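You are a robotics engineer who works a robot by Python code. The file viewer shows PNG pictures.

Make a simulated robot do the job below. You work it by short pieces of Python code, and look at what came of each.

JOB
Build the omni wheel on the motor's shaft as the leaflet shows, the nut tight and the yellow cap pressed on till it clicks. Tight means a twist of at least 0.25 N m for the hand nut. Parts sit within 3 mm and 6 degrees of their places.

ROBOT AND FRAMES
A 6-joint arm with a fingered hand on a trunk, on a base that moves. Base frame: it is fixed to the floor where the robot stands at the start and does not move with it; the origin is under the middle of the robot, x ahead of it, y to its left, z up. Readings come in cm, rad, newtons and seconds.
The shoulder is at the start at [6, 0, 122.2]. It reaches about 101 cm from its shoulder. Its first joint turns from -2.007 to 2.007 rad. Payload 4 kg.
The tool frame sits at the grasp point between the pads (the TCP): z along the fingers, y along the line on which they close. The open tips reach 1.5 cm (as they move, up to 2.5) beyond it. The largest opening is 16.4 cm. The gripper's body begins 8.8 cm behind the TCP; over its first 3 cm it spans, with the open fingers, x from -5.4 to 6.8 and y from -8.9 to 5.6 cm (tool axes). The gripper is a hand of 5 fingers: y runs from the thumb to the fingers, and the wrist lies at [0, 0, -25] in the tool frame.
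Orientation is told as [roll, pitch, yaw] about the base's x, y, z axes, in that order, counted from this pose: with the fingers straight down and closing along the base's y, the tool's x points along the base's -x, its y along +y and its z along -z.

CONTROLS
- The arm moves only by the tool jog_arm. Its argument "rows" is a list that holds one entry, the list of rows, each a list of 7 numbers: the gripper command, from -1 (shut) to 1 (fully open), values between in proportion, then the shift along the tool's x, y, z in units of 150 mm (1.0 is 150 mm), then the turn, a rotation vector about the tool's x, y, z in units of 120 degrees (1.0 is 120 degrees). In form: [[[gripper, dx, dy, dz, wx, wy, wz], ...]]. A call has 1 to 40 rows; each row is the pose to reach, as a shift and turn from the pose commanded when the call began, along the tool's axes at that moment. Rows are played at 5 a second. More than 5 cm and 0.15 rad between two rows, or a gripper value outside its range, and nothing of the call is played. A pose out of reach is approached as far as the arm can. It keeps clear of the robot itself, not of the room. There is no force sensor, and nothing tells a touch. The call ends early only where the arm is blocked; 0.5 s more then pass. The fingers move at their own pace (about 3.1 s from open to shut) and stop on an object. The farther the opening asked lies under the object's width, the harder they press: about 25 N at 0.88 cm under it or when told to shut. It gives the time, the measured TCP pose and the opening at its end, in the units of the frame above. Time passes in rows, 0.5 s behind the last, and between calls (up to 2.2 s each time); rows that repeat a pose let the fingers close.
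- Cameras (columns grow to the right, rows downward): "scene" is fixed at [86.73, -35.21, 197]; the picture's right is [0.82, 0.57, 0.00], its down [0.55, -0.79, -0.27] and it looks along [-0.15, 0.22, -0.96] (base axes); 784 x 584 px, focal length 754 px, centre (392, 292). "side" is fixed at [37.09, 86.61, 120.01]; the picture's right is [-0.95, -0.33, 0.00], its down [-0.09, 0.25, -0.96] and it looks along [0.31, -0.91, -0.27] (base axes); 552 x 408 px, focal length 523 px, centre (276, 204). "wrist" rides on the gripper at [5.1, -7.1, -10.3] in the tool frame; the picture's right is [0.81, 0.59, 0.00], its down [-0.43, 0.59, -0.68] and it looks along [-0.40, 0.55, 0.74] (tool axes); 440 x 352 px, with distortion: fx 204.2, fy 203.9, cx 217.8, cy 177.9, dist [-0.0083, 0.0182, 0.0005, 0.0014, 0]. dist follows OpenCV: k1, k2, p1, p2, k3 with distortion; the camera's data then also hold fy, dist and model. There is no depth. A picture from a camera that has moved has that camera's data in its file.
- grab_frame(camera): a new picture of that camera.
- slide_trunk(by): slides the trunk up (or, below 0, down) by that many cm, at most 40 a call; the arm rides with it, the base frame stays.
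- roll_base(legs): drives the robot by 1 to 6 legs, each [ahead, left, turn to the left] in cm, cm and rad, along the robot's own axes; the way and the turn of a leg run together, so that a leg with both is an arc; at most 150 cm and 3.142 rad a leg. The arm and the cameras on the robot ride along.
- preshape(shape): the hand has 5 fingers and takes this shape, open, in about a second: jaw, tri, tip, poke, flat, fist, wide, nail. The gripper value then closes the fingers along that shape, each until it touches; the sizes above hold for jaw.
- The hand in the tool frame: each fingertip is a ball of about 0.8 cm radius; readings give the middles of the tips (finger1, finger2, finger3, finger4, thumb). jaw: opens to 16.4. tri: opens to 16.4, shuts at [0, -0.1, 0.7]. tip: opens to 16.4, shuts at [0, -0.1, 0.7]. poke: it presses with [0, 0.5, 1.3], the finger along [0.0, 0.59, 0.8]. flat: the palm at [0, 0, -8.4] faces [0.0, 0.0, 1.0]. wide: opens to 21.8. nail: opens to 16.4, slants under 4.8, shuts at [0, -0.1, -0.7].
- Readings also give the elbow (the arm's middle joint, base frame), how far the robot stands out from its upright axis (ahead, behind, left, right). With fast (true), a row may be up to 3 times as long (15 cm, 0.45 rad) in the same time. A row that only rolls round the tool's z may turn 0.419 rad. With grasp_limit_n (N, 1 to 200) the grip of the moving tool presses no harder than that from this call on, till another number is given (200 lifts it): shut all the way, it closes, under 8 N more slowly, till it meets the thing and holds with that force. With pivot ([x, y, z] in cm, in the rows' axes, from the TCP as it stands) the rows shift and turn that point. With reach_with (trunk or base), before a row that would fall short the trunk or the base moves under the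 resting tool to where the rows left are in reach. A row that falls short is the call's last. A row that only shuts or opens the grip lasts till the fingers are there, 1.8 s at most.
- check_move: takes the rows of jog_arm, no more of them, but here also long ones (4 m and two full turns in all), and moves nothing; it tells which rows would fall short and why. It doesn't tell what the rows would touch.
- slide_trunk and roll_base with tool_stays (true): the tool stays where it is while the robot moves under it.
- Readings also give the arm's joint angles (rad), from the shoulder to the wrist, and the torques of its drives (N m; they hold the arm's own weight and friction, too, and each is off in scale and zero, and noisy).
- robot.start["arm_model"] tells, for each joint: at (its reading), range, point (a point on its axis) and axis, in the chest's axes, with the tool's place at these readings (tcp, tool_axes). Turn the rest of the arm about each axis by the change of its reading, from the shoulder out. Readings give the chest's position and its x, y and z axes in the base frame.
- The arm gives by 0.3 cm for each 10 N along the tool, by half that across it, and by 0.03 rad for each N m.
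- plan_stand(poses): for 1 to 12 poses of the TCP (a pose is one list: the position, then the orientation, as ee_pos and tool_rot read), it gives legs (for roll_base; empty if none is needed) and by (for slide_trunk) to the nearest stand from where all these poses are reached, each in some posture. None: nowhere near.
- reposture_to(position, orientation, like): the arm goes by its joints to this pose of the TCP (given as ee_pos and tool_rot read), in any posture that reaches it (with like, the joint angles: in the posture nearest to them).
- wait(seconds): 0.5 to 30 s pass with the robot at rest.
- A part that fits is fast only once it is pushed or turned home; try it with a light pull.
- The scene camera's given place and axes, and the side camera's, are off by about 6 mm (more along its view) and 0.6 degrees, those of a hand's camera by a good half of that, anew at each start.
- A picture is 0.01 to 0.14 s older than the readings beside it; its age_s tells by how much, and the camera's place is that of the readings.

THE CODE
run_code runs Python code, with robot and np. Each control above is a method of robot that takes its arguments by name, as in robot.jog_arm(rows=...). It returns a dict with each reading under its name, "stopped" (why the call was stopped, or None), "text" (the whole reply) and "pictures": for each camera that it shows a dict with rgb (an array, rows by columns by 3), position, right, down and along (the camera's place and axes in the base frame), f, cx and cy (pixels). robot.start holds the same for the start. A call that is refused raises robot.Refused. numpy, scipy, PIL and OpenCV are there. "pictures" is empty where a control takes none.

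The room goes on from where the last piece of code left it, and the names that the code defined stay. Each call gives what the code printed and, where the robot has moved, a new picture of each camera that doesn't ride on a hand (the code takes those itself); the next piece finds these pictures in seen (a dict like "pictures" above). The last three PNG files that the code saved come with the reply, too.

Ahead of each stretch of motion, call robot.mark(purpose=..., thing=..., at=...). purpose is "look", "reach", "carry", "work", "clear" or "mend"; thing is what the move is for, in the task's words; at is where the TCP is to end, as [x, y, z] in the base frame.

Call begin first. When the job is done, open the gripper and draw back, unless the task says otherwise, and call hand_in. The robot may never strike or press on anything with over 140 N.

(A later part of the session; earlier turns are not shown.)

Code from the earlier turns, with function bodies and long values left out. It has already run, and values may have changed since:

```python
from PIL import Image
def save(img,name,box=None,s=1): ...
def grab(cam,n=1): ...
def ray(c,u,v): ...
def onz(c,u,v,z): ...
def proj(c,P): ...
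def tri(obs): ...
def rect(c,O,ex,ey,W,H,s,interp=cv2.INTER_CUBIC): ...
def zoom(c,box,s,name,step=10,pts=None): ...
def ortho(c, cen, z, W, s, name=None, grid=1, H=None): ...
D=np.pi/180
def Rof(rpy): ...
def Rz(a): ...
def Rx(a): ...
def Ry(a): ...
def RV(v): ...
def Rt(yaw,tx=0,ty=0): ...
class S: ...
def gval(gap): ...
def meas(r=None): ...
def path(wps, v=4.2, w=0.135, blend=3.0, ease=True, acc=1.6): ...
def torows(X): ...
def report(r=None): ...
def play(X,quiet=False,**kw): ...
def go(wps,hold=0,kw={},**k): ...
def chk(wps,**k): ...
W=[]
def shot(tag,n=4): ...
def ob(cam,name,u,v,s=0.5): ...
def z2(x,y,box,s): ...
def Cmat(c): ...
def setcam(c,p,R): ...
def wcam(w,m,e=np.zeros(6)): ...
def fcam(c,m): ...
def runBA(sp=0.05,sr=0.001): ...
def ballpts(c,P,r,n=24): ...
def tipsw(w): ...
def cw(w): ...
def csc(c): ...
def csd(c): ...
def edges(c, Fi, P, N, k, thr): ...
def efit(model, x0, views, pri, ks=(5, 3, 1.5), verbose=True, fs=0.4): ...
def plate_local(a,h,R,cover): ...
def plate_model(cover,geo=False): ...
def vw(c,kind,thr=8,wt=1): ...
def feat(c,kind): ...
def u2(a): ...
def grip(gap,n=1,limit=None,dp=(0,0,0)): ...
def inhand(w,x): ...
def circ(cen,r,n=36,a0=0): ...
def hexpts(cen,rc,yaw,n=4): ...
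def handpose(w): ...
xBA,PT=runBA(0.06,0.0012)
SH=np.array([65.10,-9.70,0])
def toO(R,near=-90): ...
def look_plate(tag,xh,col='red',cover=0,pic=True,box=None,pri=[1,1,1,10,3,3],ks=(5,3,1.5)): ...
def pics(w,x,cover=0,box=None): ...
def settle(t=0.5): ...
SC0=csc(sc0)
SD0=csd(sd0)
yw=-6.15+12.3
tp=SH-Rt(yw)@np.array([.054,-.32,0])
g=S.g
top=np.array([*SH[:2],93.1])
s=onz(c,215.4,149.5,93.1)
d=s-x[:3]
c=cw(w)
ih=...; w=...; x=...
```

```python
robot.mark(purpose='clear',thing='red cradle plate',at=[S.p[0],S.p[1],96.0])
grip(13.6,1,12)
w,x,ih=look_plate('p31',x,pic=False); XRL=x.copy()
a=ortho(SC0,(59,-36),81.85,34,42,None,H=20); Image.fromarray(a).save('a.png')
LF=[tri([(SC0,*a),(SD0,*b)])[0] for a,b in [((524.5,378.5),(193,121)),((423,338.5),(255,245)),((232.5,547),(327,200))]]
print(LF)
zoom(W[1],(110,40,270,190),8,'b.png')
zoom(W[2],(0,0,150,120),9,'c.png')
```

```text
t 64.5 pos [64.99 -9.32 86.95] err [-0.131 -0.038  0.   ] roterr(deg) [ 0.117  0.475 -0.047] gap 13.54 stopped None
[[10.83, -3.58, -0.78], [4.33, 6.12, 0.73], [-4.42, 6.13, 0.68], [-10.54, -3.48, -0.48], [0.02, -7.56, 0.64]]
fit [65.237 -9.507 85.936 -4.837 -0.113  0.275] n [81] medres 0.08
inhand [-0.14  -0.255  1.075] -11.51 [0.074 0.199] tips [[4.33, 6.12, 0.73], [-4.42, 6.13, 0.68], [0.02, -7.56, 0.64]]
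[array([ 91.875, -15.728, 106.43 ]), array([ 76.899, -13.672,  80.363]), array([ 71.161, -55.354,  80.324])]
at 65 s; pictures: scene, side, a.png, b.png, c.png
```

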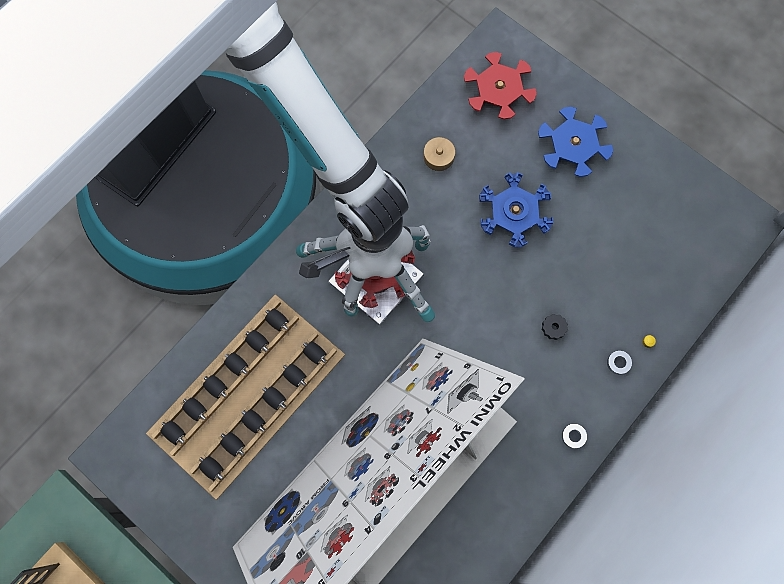

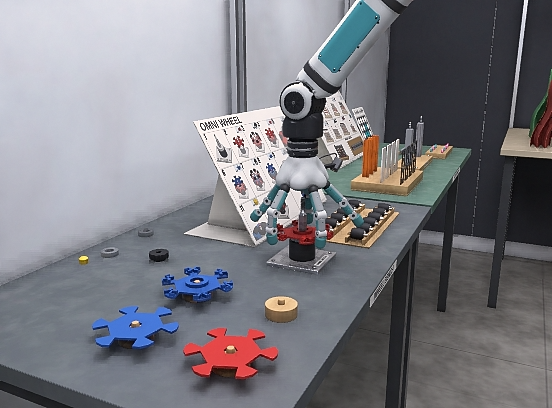

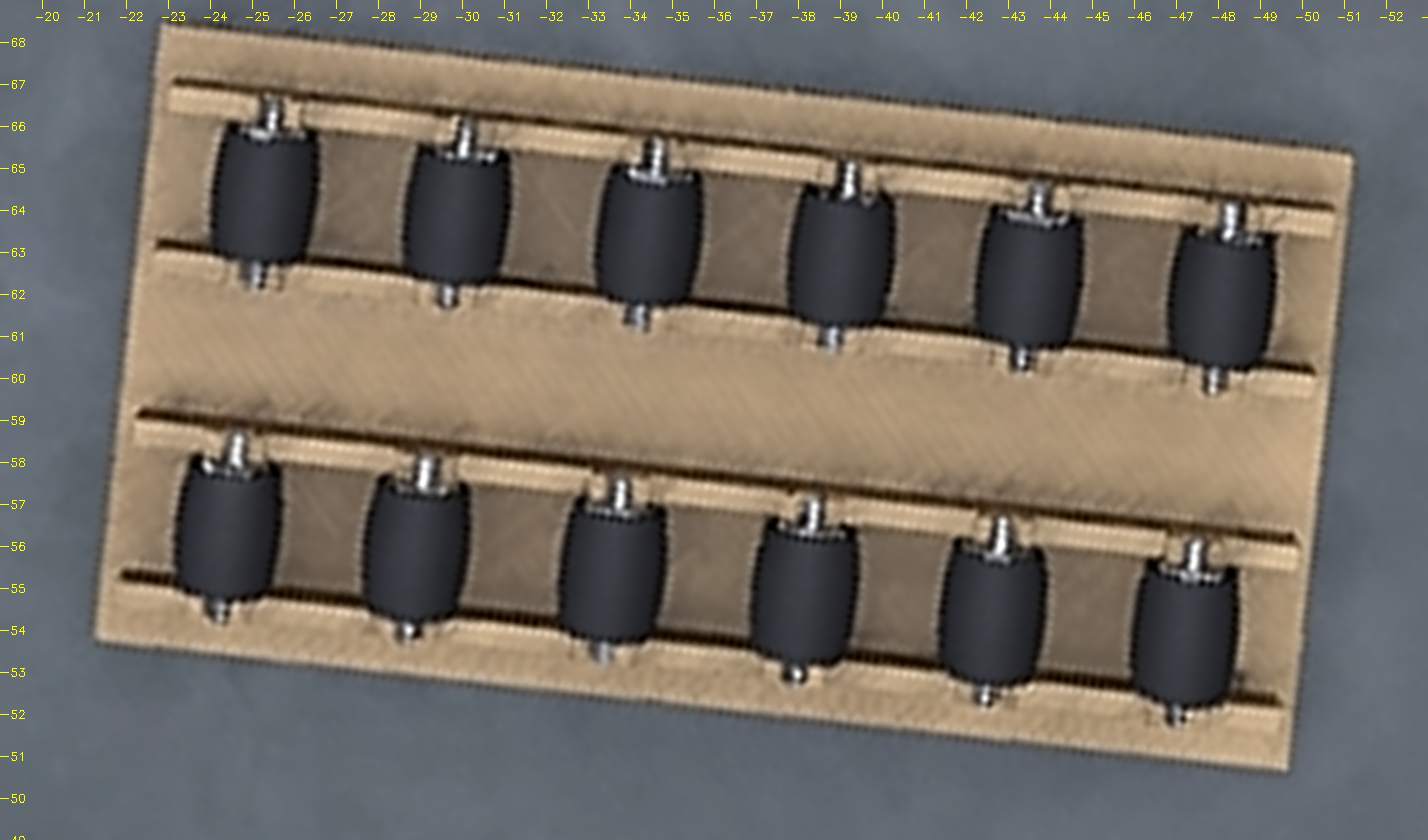

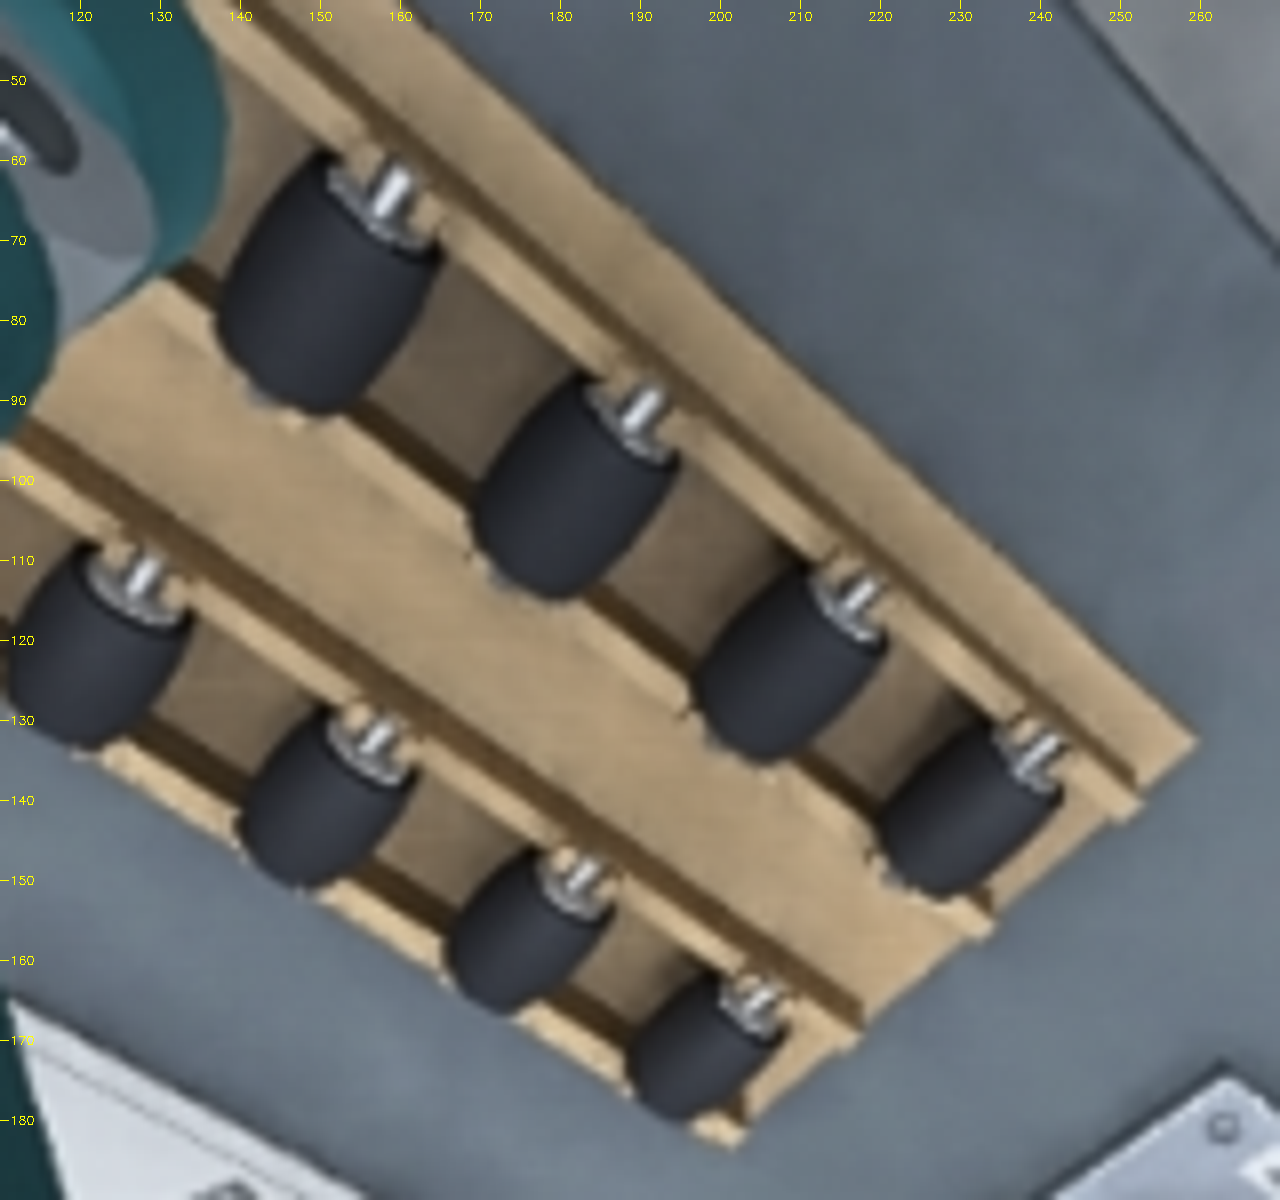

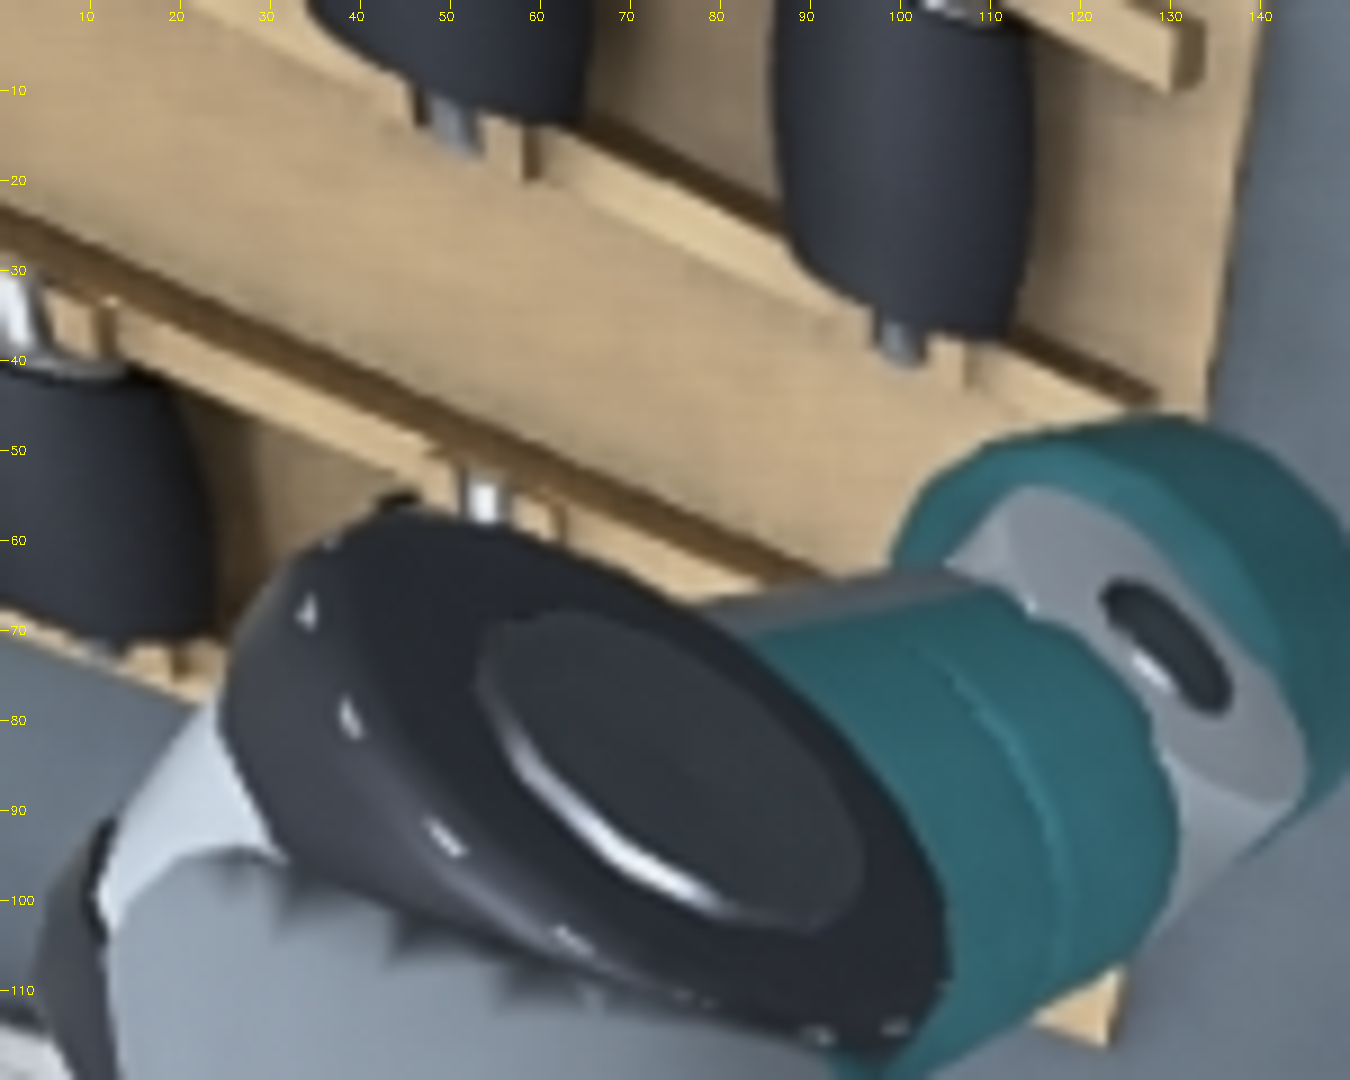

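```python
RG={'r':1.25,'k':0.095,'L':1.45}
def axis_of(yaw,pit): return np.array([np.cos(yaw*D)*np.cos(pit*D),np.sin(yaw*D)*np.cos(pit*D),np.sin(pit*D)])
def roller_pts(O,a,C,r0,k,L,ns=9,ne=9):
    P=[];T=[];N=[]
    v=C-O; ax=v@a; u=v-ax*a; d=np.linalg.norm(u); u/=d; b=np.cross(a,u)
    def phi(s):
        rho=r0-k*s*s; rp=-2*k*s
        return np.arccos(np.clip((rho-rp*(s-ax))/d,-1,1)),rho,rp
    for sg in(-1,1):
        for s in np.linspace(-.88,.88,ns)*L:
            f,rho,rp=phi(s); e=np.cos(f)*u+sg*np.sin(f)*b
            P.append(O+s*a+rho*e);T.append(a+rp*e);N.append(e)
    s=-L*np.sign(ax); f,rho,rp=phi(s)
    for t in np.linspace(-.8,.8,ne)*f:
        e=np.cos(t)*u+np.sin(t)*b
        P.append(O+s*a+rho*e);T.append(np.cross(a,e));N.append(a*np.sign(s))
    return np.array(P),np.array(T),np.array(N)
def roller_model(geo=False):
    def m(x,c):
        g=x[5:8] if geo else (RG['r'],RG['k'],RG['L'])
        return roller_pts(x[:3],axis_of(x[3],x[4]),c['position'],*g)
    return m
def rack_pos(x,row,i): return x[:3]+(row-.5)*x[5]*u2(x[3])+(i-2.5)*x[4]*u2(x[3]-90)
def rack_model(x,c):
    o=[roller_pts(rack_pos(x,row,i),u2(x[3]),c['position'],*x[6:9],5,5) for row in(0,1) for i in range(6)]
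    return [np.vstack([q[j] for q in o]) for j in range(3)]
def vdark(c,thr=0.12,wt=1):
    a=c['rgb'].astype(np.float32)
    return (c,-np.log(a[...,0]+20),thr,wt)
vs=[vdark(SC0),vdark(cw(W[1])),vdark(cw(W[2]),wt=.5),vdark(cw(W[0]))]
RK,E=efit(rack_model,[59.2,-36.3,81.8,-6.3,4.6,8.0,1.25,.095,1.45],vs,[1,1,1,3,.2,.3,.2,.05,.2],ks=(3,2,1.5))
for k,(c,box,s) in enumerate([(vs[1][0],(100,40,270,190),8),(vs[2][0],(0,0,150,120),9),(SD0,(305,190,405,255),12)]):
    zoom(c,box,s,'abc'[k]+'.png',pts=proj(c,rack_model(RK,c)[0]))
```

```text
fit [ 59.153 -36.221  82.003  -6.303   4.574   7.966   1.267   0.082   1.409] n [173, 125, 31, 139] medres 0.182
at 65 s; pictures: a.png, b.png, c.png
```

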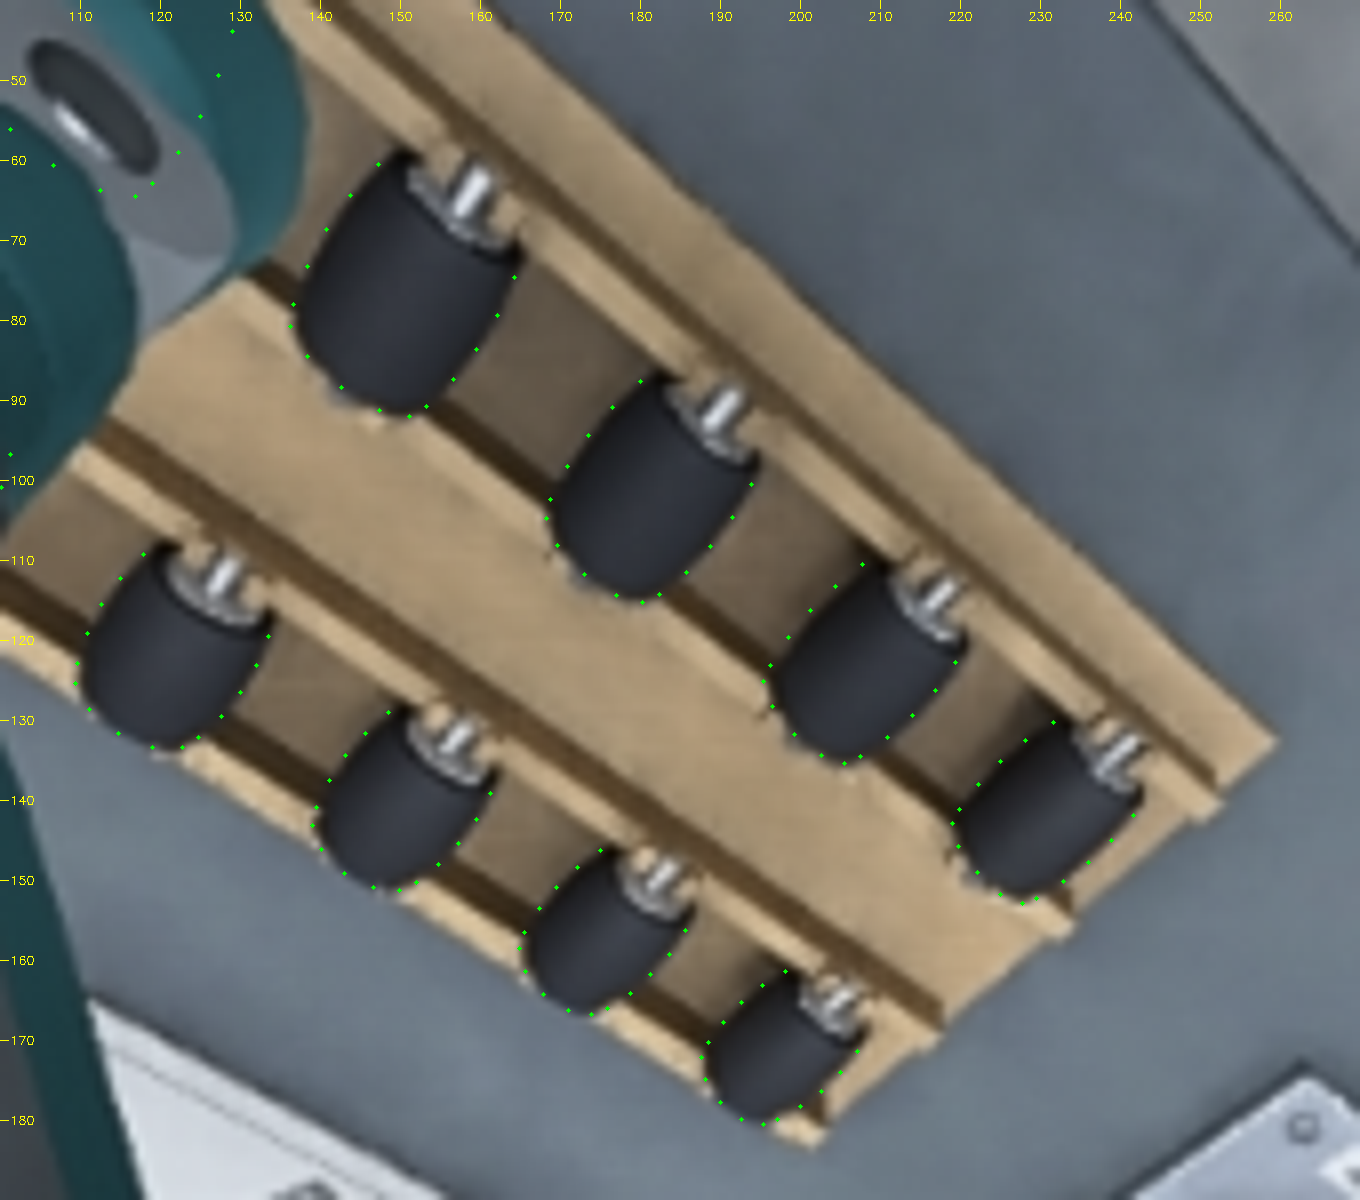

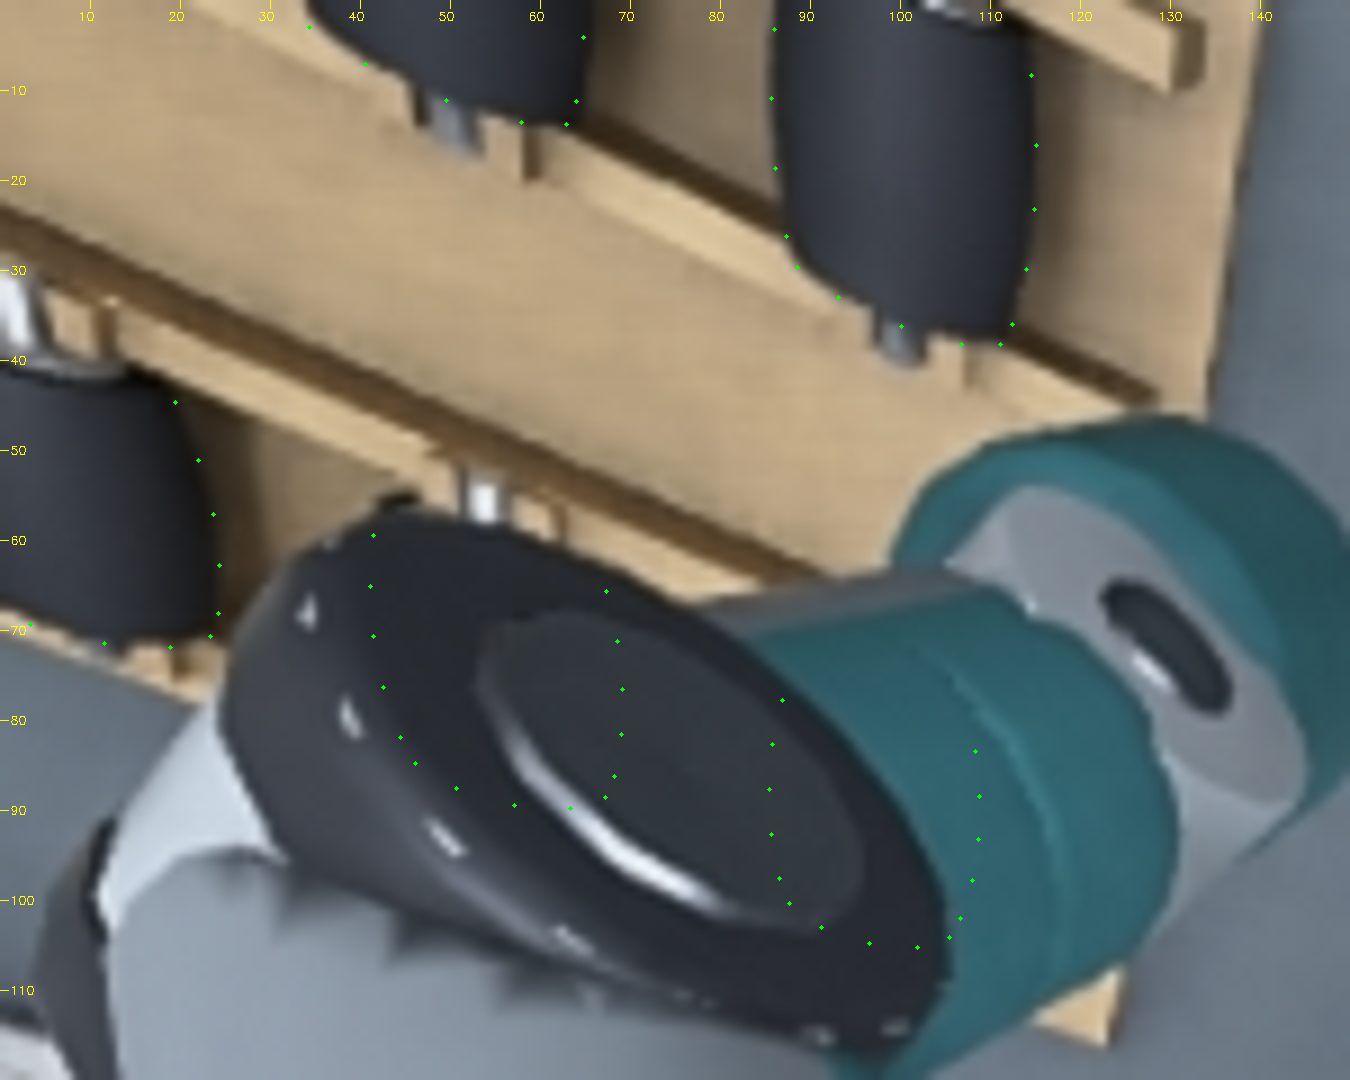

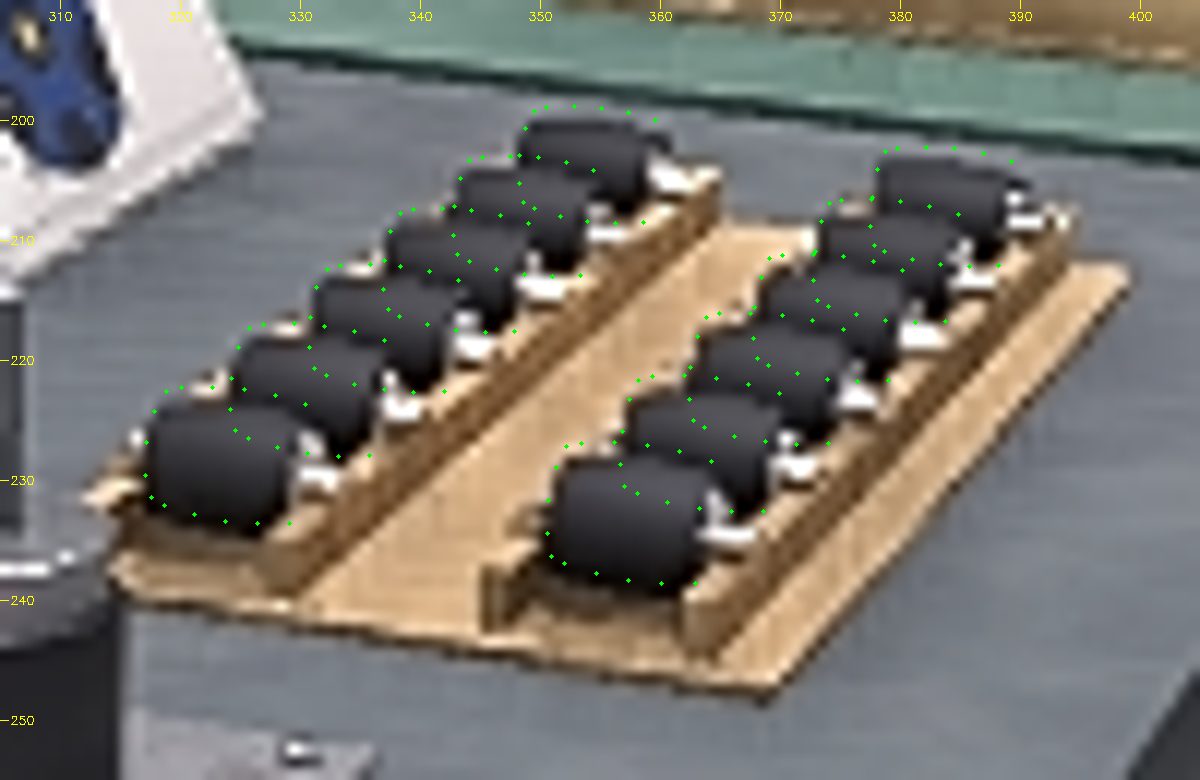

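```python
RK[2]=81.78; RG.update(r=1.24,k=0.085,L=1.40)
def vdark(c,thr=5,wt=1):
    a=c['rgb'].astype(np.float32)
    return (c,-np.sqrt(a[...,0]+5)*15,thr,wt)
LFO=LF[1]; lex=(LF[2]-LF[1]); lex/=np.linalg.norm(lex); ley=LF[0]-LF[1]; ley-=lex*(ley@lex); ley/=np.linalg.norm(ley); ln=np.cross(lex,ley); ln*=-np.sign(ln[0])
def hand_spheres(gap,shape='tip'):
    r=gap/2+.8; Sx=[]
    for a in (-90,54,126,-18,198):
        e=u2(a)
        if a in(-18,198) and shape!='jaw': ch=[(11.9,-.85),(10.6,-2.4),(8.4,-5.2),(4.7,-9.2)]
        else: ch=[(r+.3,.85),(r+(1.3 if r<7 else .6),-.7),(max(min(r+3.0,8.0),r-.6),-3.9),(4.7,-9.2)]
        for (r1,z1),(r2,z2_) in zip(ch[:-1],ch[1:]):
            for t in (0,.33,.66): Sx.append([*(e[:2]*(r1+(r2-r1)*t)),z1+(z2_-z1)*t,1.0 if z1>-3 else 1.15])
    Sx+= [[5.6,-7.8,-11,2.0],[0,0,-14,5.6],[0,0,-24,6.5]]
    return np.array(Sx)
def clear(X,shape='tip',pr=True):
    dl=[];ds=[];dt=[]
    for x in X:
        Sx=hand_spheres((x[6]+1)*8.2,shape); P=x[:3]+Sx[:,:3]@Rt(*x[3:6]).T
        q=P-LFO; a=np.clip(q@lex,0,42.1); b=np.clip(q@ley,-.5,30.2)
        dl.append((np.linalg.norm(q-np.outer(a,lex)-np.outer(b,ley),axis=1)-Sx[:,3]).min())
        z=np.clip(P[:,2],80,92.7); ds.append((np.sqrt(((P[:,:2]-SH[:2])**2).sum(1)+(P[:,2]-z)**2)-Sx[:,3]-np.where(z>90,.5,.87)).min())
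        dt.append((P[:,2]-Sx[:,3]).min()-79.92)
    if pr: print('rows',len(X),'clear: leaflet %.1f shaft %.1f table %.1f'%(min(dl),min(ds),min(dt)))
    return min(dl),min(ds),min(dt)
def move(wps,shape='tip',hold=0,kw={},minl=0.25,mins=0.25,**k):
    X=path(wps,**k); dl,ds,dt=clear(X,shape)
    assert dl>minl and ds>mins and dt>-0.1
    if hold: X=np.vstack([X]+[X[-1:]]*hold)
    return play(X,**kw)
def look_roller(tag,O=None,inh=None,yaw=None,pic=True,pri=[.5,.5,.15,3,3],ks=(5,3,1.5)):
    w=shot(tag); c=cw(w); p,R=handpose(w)
    if O is None: O=p+R@np.array(inh)
    a=-R[:,0] if yaw is None else u2(yaw)
    x,E=efit(roller_model(),[*O,np.arctan2(a[1],a[0])/D,np.arcsin(a[2])/D],[vdark(c)],pri,ks=ks)
    ih=R.T@(x[:3]-p); ah=R.T@axis_of(x[3],x[4]); ah*=np.sign(ah[0])
    print('roller in hand',ih,'axis dev y,z (deg)',np.arcsin(ah[1:])/D,'tips',w['tips'][[1,2,4]].tolist())
    if pic:
        P=proj(c,roller_model()(x,c)[0]); zoom(c,(140,70,300,230),7,'a.png',pts=P)
    return w,x,ih,ah
TILT=-15; GH=np.array([0,-.1,1.05]); GOPEN=3.4
O=rack_pos(RK,0,5); o=np.array([RK[3],TILT,0]); R=Rt(*o); tg=O-R@GH; print(O,tg)
robot.mark(purpose='reach',thing='roller 1',at=list(map(float,tg)))
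move([(np.r_[S.p[:2],96.0],S.o,S.g),((59,-28,95),(0,-6,0),gval(8)),(tg-R[:,2]*7,o,gval(GOPEN)),(tg-R[:,2]*3,o,gval(GOPEN),2)],blend=2.5,hold=1)
w,x,ih,ah=look_roller('r1a',O,yaw=RK[3])
save(w['rgb'],'b.png',None,3)
```

```text
[ 53.938 -47.15   81.78 ] [ 53.919 -47.324  82.82 ]
rows 16 clear: leaflet 4.1 shaft 1.3 table 3.3
t 69.1 pos [ 53.87 -48.06  85.63] err [ 0.037  0.036 -0.088] roterr(deg) [ 0.043 -0.235  0.001] gap 3.38 stopped None
fit [ 54.067 -47.355  82.049  -5.768  -0.74 ] n [13] medres 0.085
roller in hand [-0.102 -0.27   3.651] axis dev y,z (deg) [-0.262 -1.03 ] tips [[1.52, 1.97, 0.6], [-1.45, 2.05, 0.69], [-0.02, -2.54, 0.57]]
at 69 s; pictures: scene, side, a.png, b.png
```

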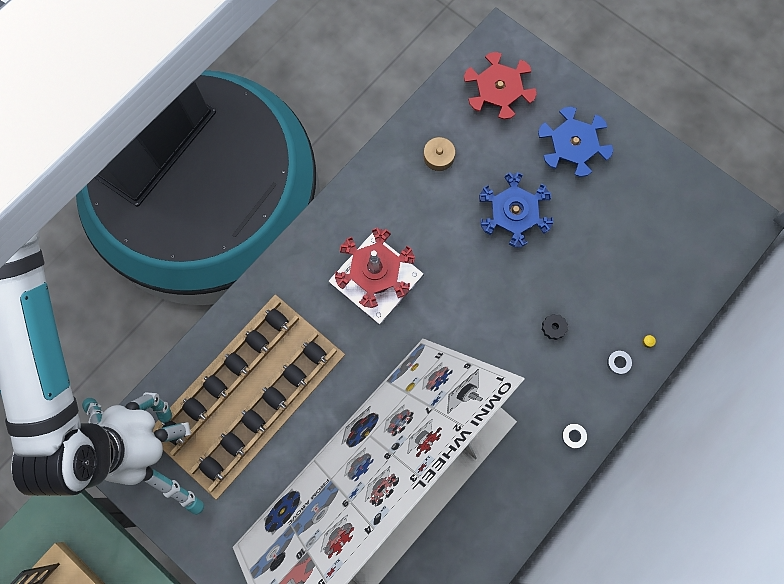

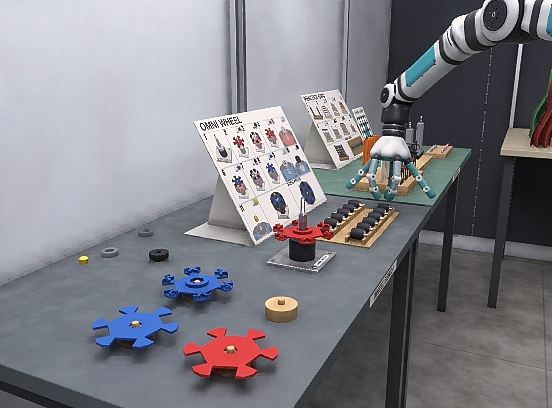

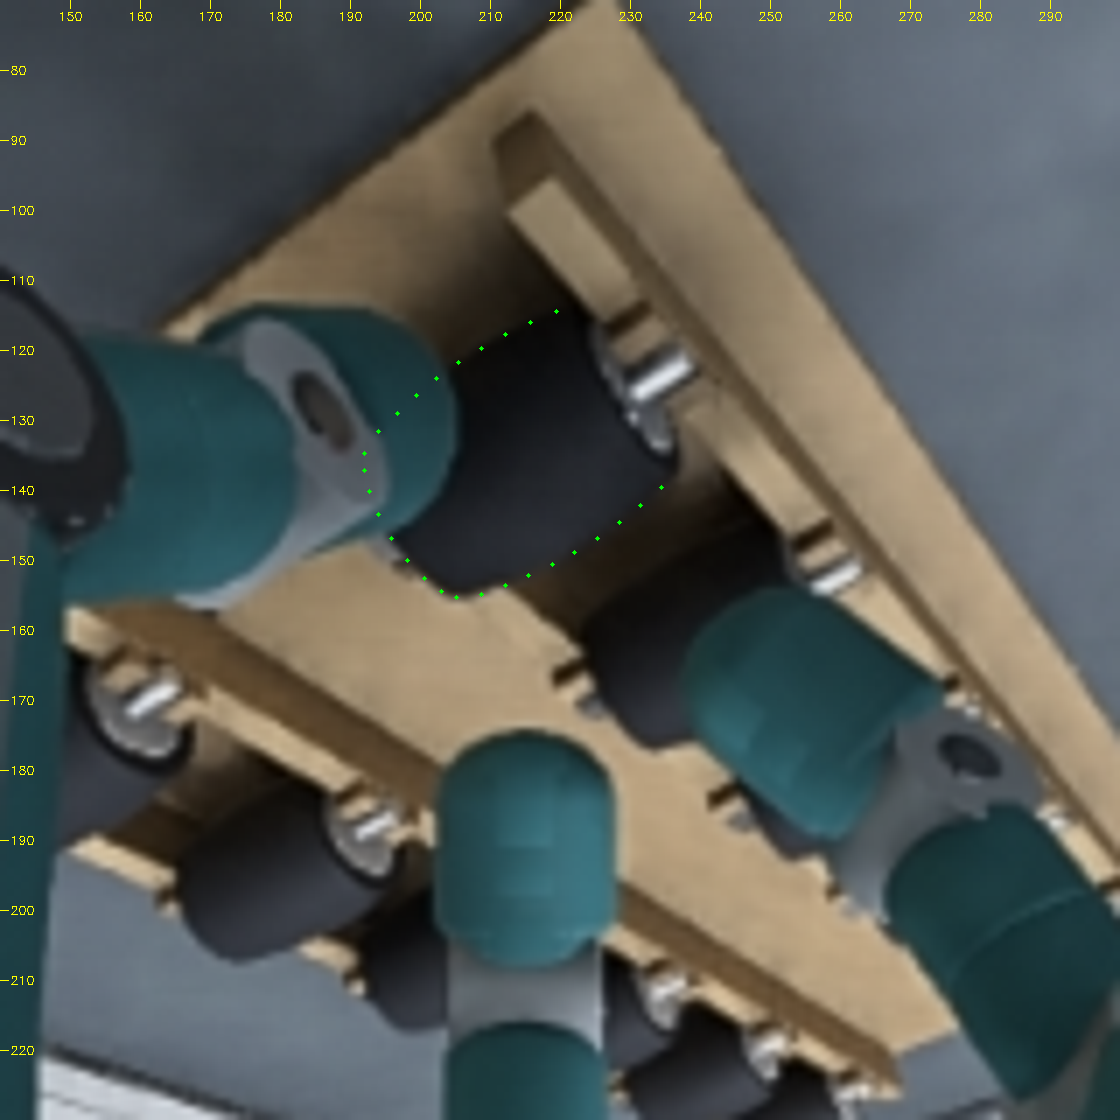

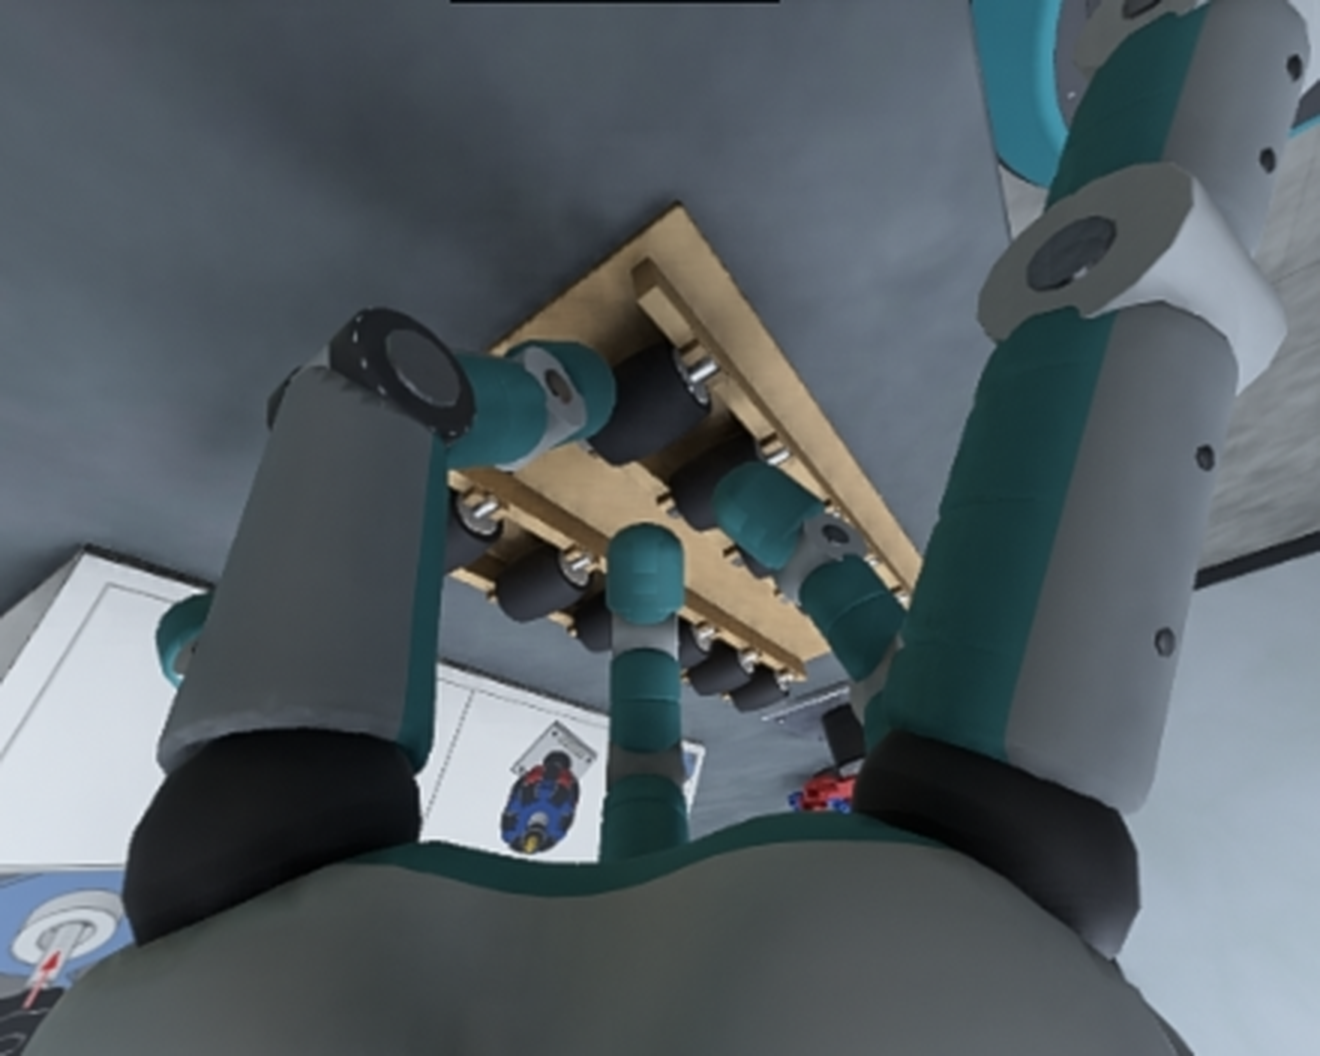

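```python
RG.update(rd=0.82,Ld=1.45)
def roller_pts(O,a,C,r0,k,L,ns=9,ne=9,rd=None,Ld=None):
    rd=rd or RG['rd']; Ld=Ld or RG['Ld']
    P=[];T=[];N=[]
    v=C-O; ax=v@a; u=v-ax*a; d=np.linalg.norm(u); u/=d; b=np.cross(a,u)
    def phi(s):
        rho=r0-k*s*s; rp=-2*k*s
        return np.arccos(np.clip((rho-rp*(s-ax))/d,-1,1)),rho,rp
    for sg in(-1,1):
        for s in np.linspace(-.88,.88,ns)*L:
            f,rho,rp=phi(s); e=np.cos(f)*u+sg*np.sin(f)*b
            P.append(O+s*a+rho*e);T.append(a+rp*e);N.append(e)
    s=-L*np.sign(ax); f,rho,rp=phi(s)
    for t in np.linspace(-.8,.8,ne)*f:
        e=np.cos(t)*u+np.sin(t)*b
        P.append(O+s*a+rho*e);T.append(np.cross(a,e));N.append(a*np.sign(s))
    for t in np.linspace(-1.7,1.7,ne+4):
        e=np.cos(t)*u+np.sin(t)*b
        P.append(O+np.sign(ax)*Ld*a+rd*e);T.append(np.cross(a,e));N.append(-e)
    return np.array(P),np.array(T),np.array(N)
def rack_model2(sel):
    def m(x,c):
        o=[roller_pts(rack_pos(x,row,i),u2(x[3]),c['position'],*x[6:9],7,7,x[9],x[10]) for row,i in sel]
        return [np.vstack([q[j] for q in o]) for j in range(3)]
    return m
c=cw(w); m=rack_model2([(0,5),(0,4),(1,5),(1,4),(1,2),(1,1)])
xr,E=efit(m,[*RK[:6],1.24,.085,1.4,.82,1.45],[vdark(c)],[.5,.5,.3,1,.01,.02,.03,.02,.05,.1,.05],ks=(3,2,1.5))
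print(rack_pos(xr,0,5)); p,R=handpose(w); print(R.T@(rack_pos(xr,0,5)-p))
zoom(c,(140,90,290,235),8,'a.png',pts=proj(c,m(xr,c)[0]))
c=cw(W[1]); m=rack_model2([(0,3),(0,2),(0,1),(0,0),(1,3),(1,2),(1,1),(1,0)])
xr2,E=efit(m,[*RK[:6],1.24,.085,1.4,.82,1.45],[vdark(c)],[.5,.5,.3,1,.01,.02,.03,.02,.05,.1,.05],ks=(3,2,1.5))
```

```text
fit [ 59.35  -36.224  81.826  -6.344   4.574   7.966   1.236   0.077   1.511   0.808   1.465] n [112] medres 0.147
[ 54.128 -47.149  81.826]
[-0.14  -0.124  3.921]
fit [ 59.159 -36.177  81.955  -6.264   4.576   7.962   1.265   0.084   1.441   0.791   1.472] n [255] medres 0.128
at 69 s; pictures: a.png
```

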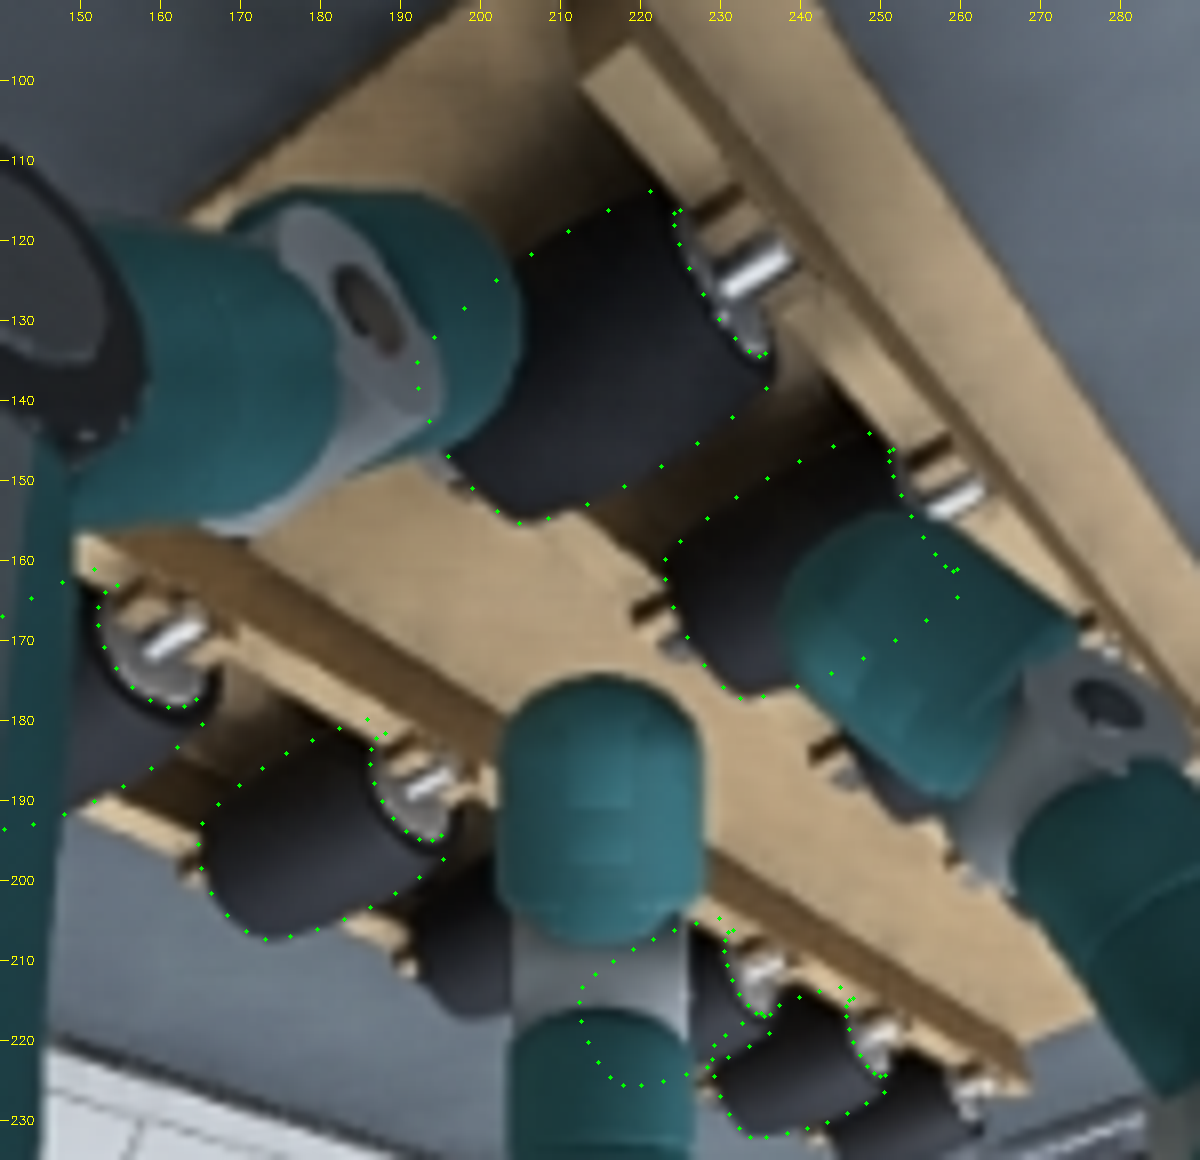

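```python
RG.update(r=1.24,k=0.08,L=1.49,rd=0.8,Ld=1.48); RK[2]=81.82
R=Rt(*S.o); d=np.array([-.14,-.124,3.921])-GH
go([(S.p+R@(d*[1,1,.3]),S.o,S.g,1.2),(S.p+R@d,S.o,S.g,1.0)],blend=.5)
w,x,ih,ah=look_roller('r1b',inh=GH,pic=False,ks=(3,2,1.5)); print(S.r['joint torques'],S.log[-2][3]['joint torques'])
grip(1.4,1,7)
settle(0.5)
w,x,ih,ah=look_roller('r1c',inh=GH,ks=(3,2,1.5)); print(S.r['joint torques'])
save(w['rgb'],'b.png',None,3)
```

```text
t 70.2 pos [ 54.12 -47.43  82.86] err [ 0.068 -0.034 -0.078] roterr(deg) [ 0.043 -0.235  0.001] gap 3.38 stopped None
fit [ 54.045 -47.155  81.843  -6.256   0.27 ] n [28] medres 0.099
roller in hand [ 0.046 -0.069  1.031] axis dev y,z (deg) [-0.049  0.056] tips [[1.52, 1.97, 0.6], [-1.45, 2.05, 0.69], [-0.02, -2.54, 0.57]]
[-0.39, -28.4, 1.61, -8.64, 0.37, 0.13, -0.11] [-0.86, -28.41, 1.67, -8.63, 0.25, 0.15, -0.05]
t 71.5 pos [ 54.13 -47.41  82.86] err [ 0.078 -0.014 -0.078] roterr(deg) [ 0.043 -0.235  0.001] gap 2.45 stopped None
[[10.14, -3.36, -0.08], [1.23, 1.63, 0.75], [-1.11, 1.61, 0.69], [-10.17, -3.32, -0.17], [-0.06, -1.89, 0.63]]
t 72.0 pos [ 54.13 -47.42  82.87] err [ 0.078 -0.024 -0.068] roterr(deg) [ 0.043 -0.235  0.001] gap 2.44 stopped None
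[[9.47, -3.09, 0.32], [1.23, 1.63, 0.75], [-1.11, 1.61, 0.69], [-9.6, -3.06, 0.31], [-0.06, -1.89, 0.63]]
fit [ 53.976 -47.312  81.886  -6.568   0.594] n [22] medres 0.105
roller in hand [ 0.102 -0.23   0.95 ] axis dev y,z (deg) [0.15  0.428] tips [[1.23, 1.63, 0.75], [-1.11, 1.61, 0.69], [-0.06, -1.89, 0.63]]
[-0.2, -28.69, 2.23, -8.53, 0.1, 0.05, -0.05]
at 72 s; pictures: scene, side, a.png, b.png
```

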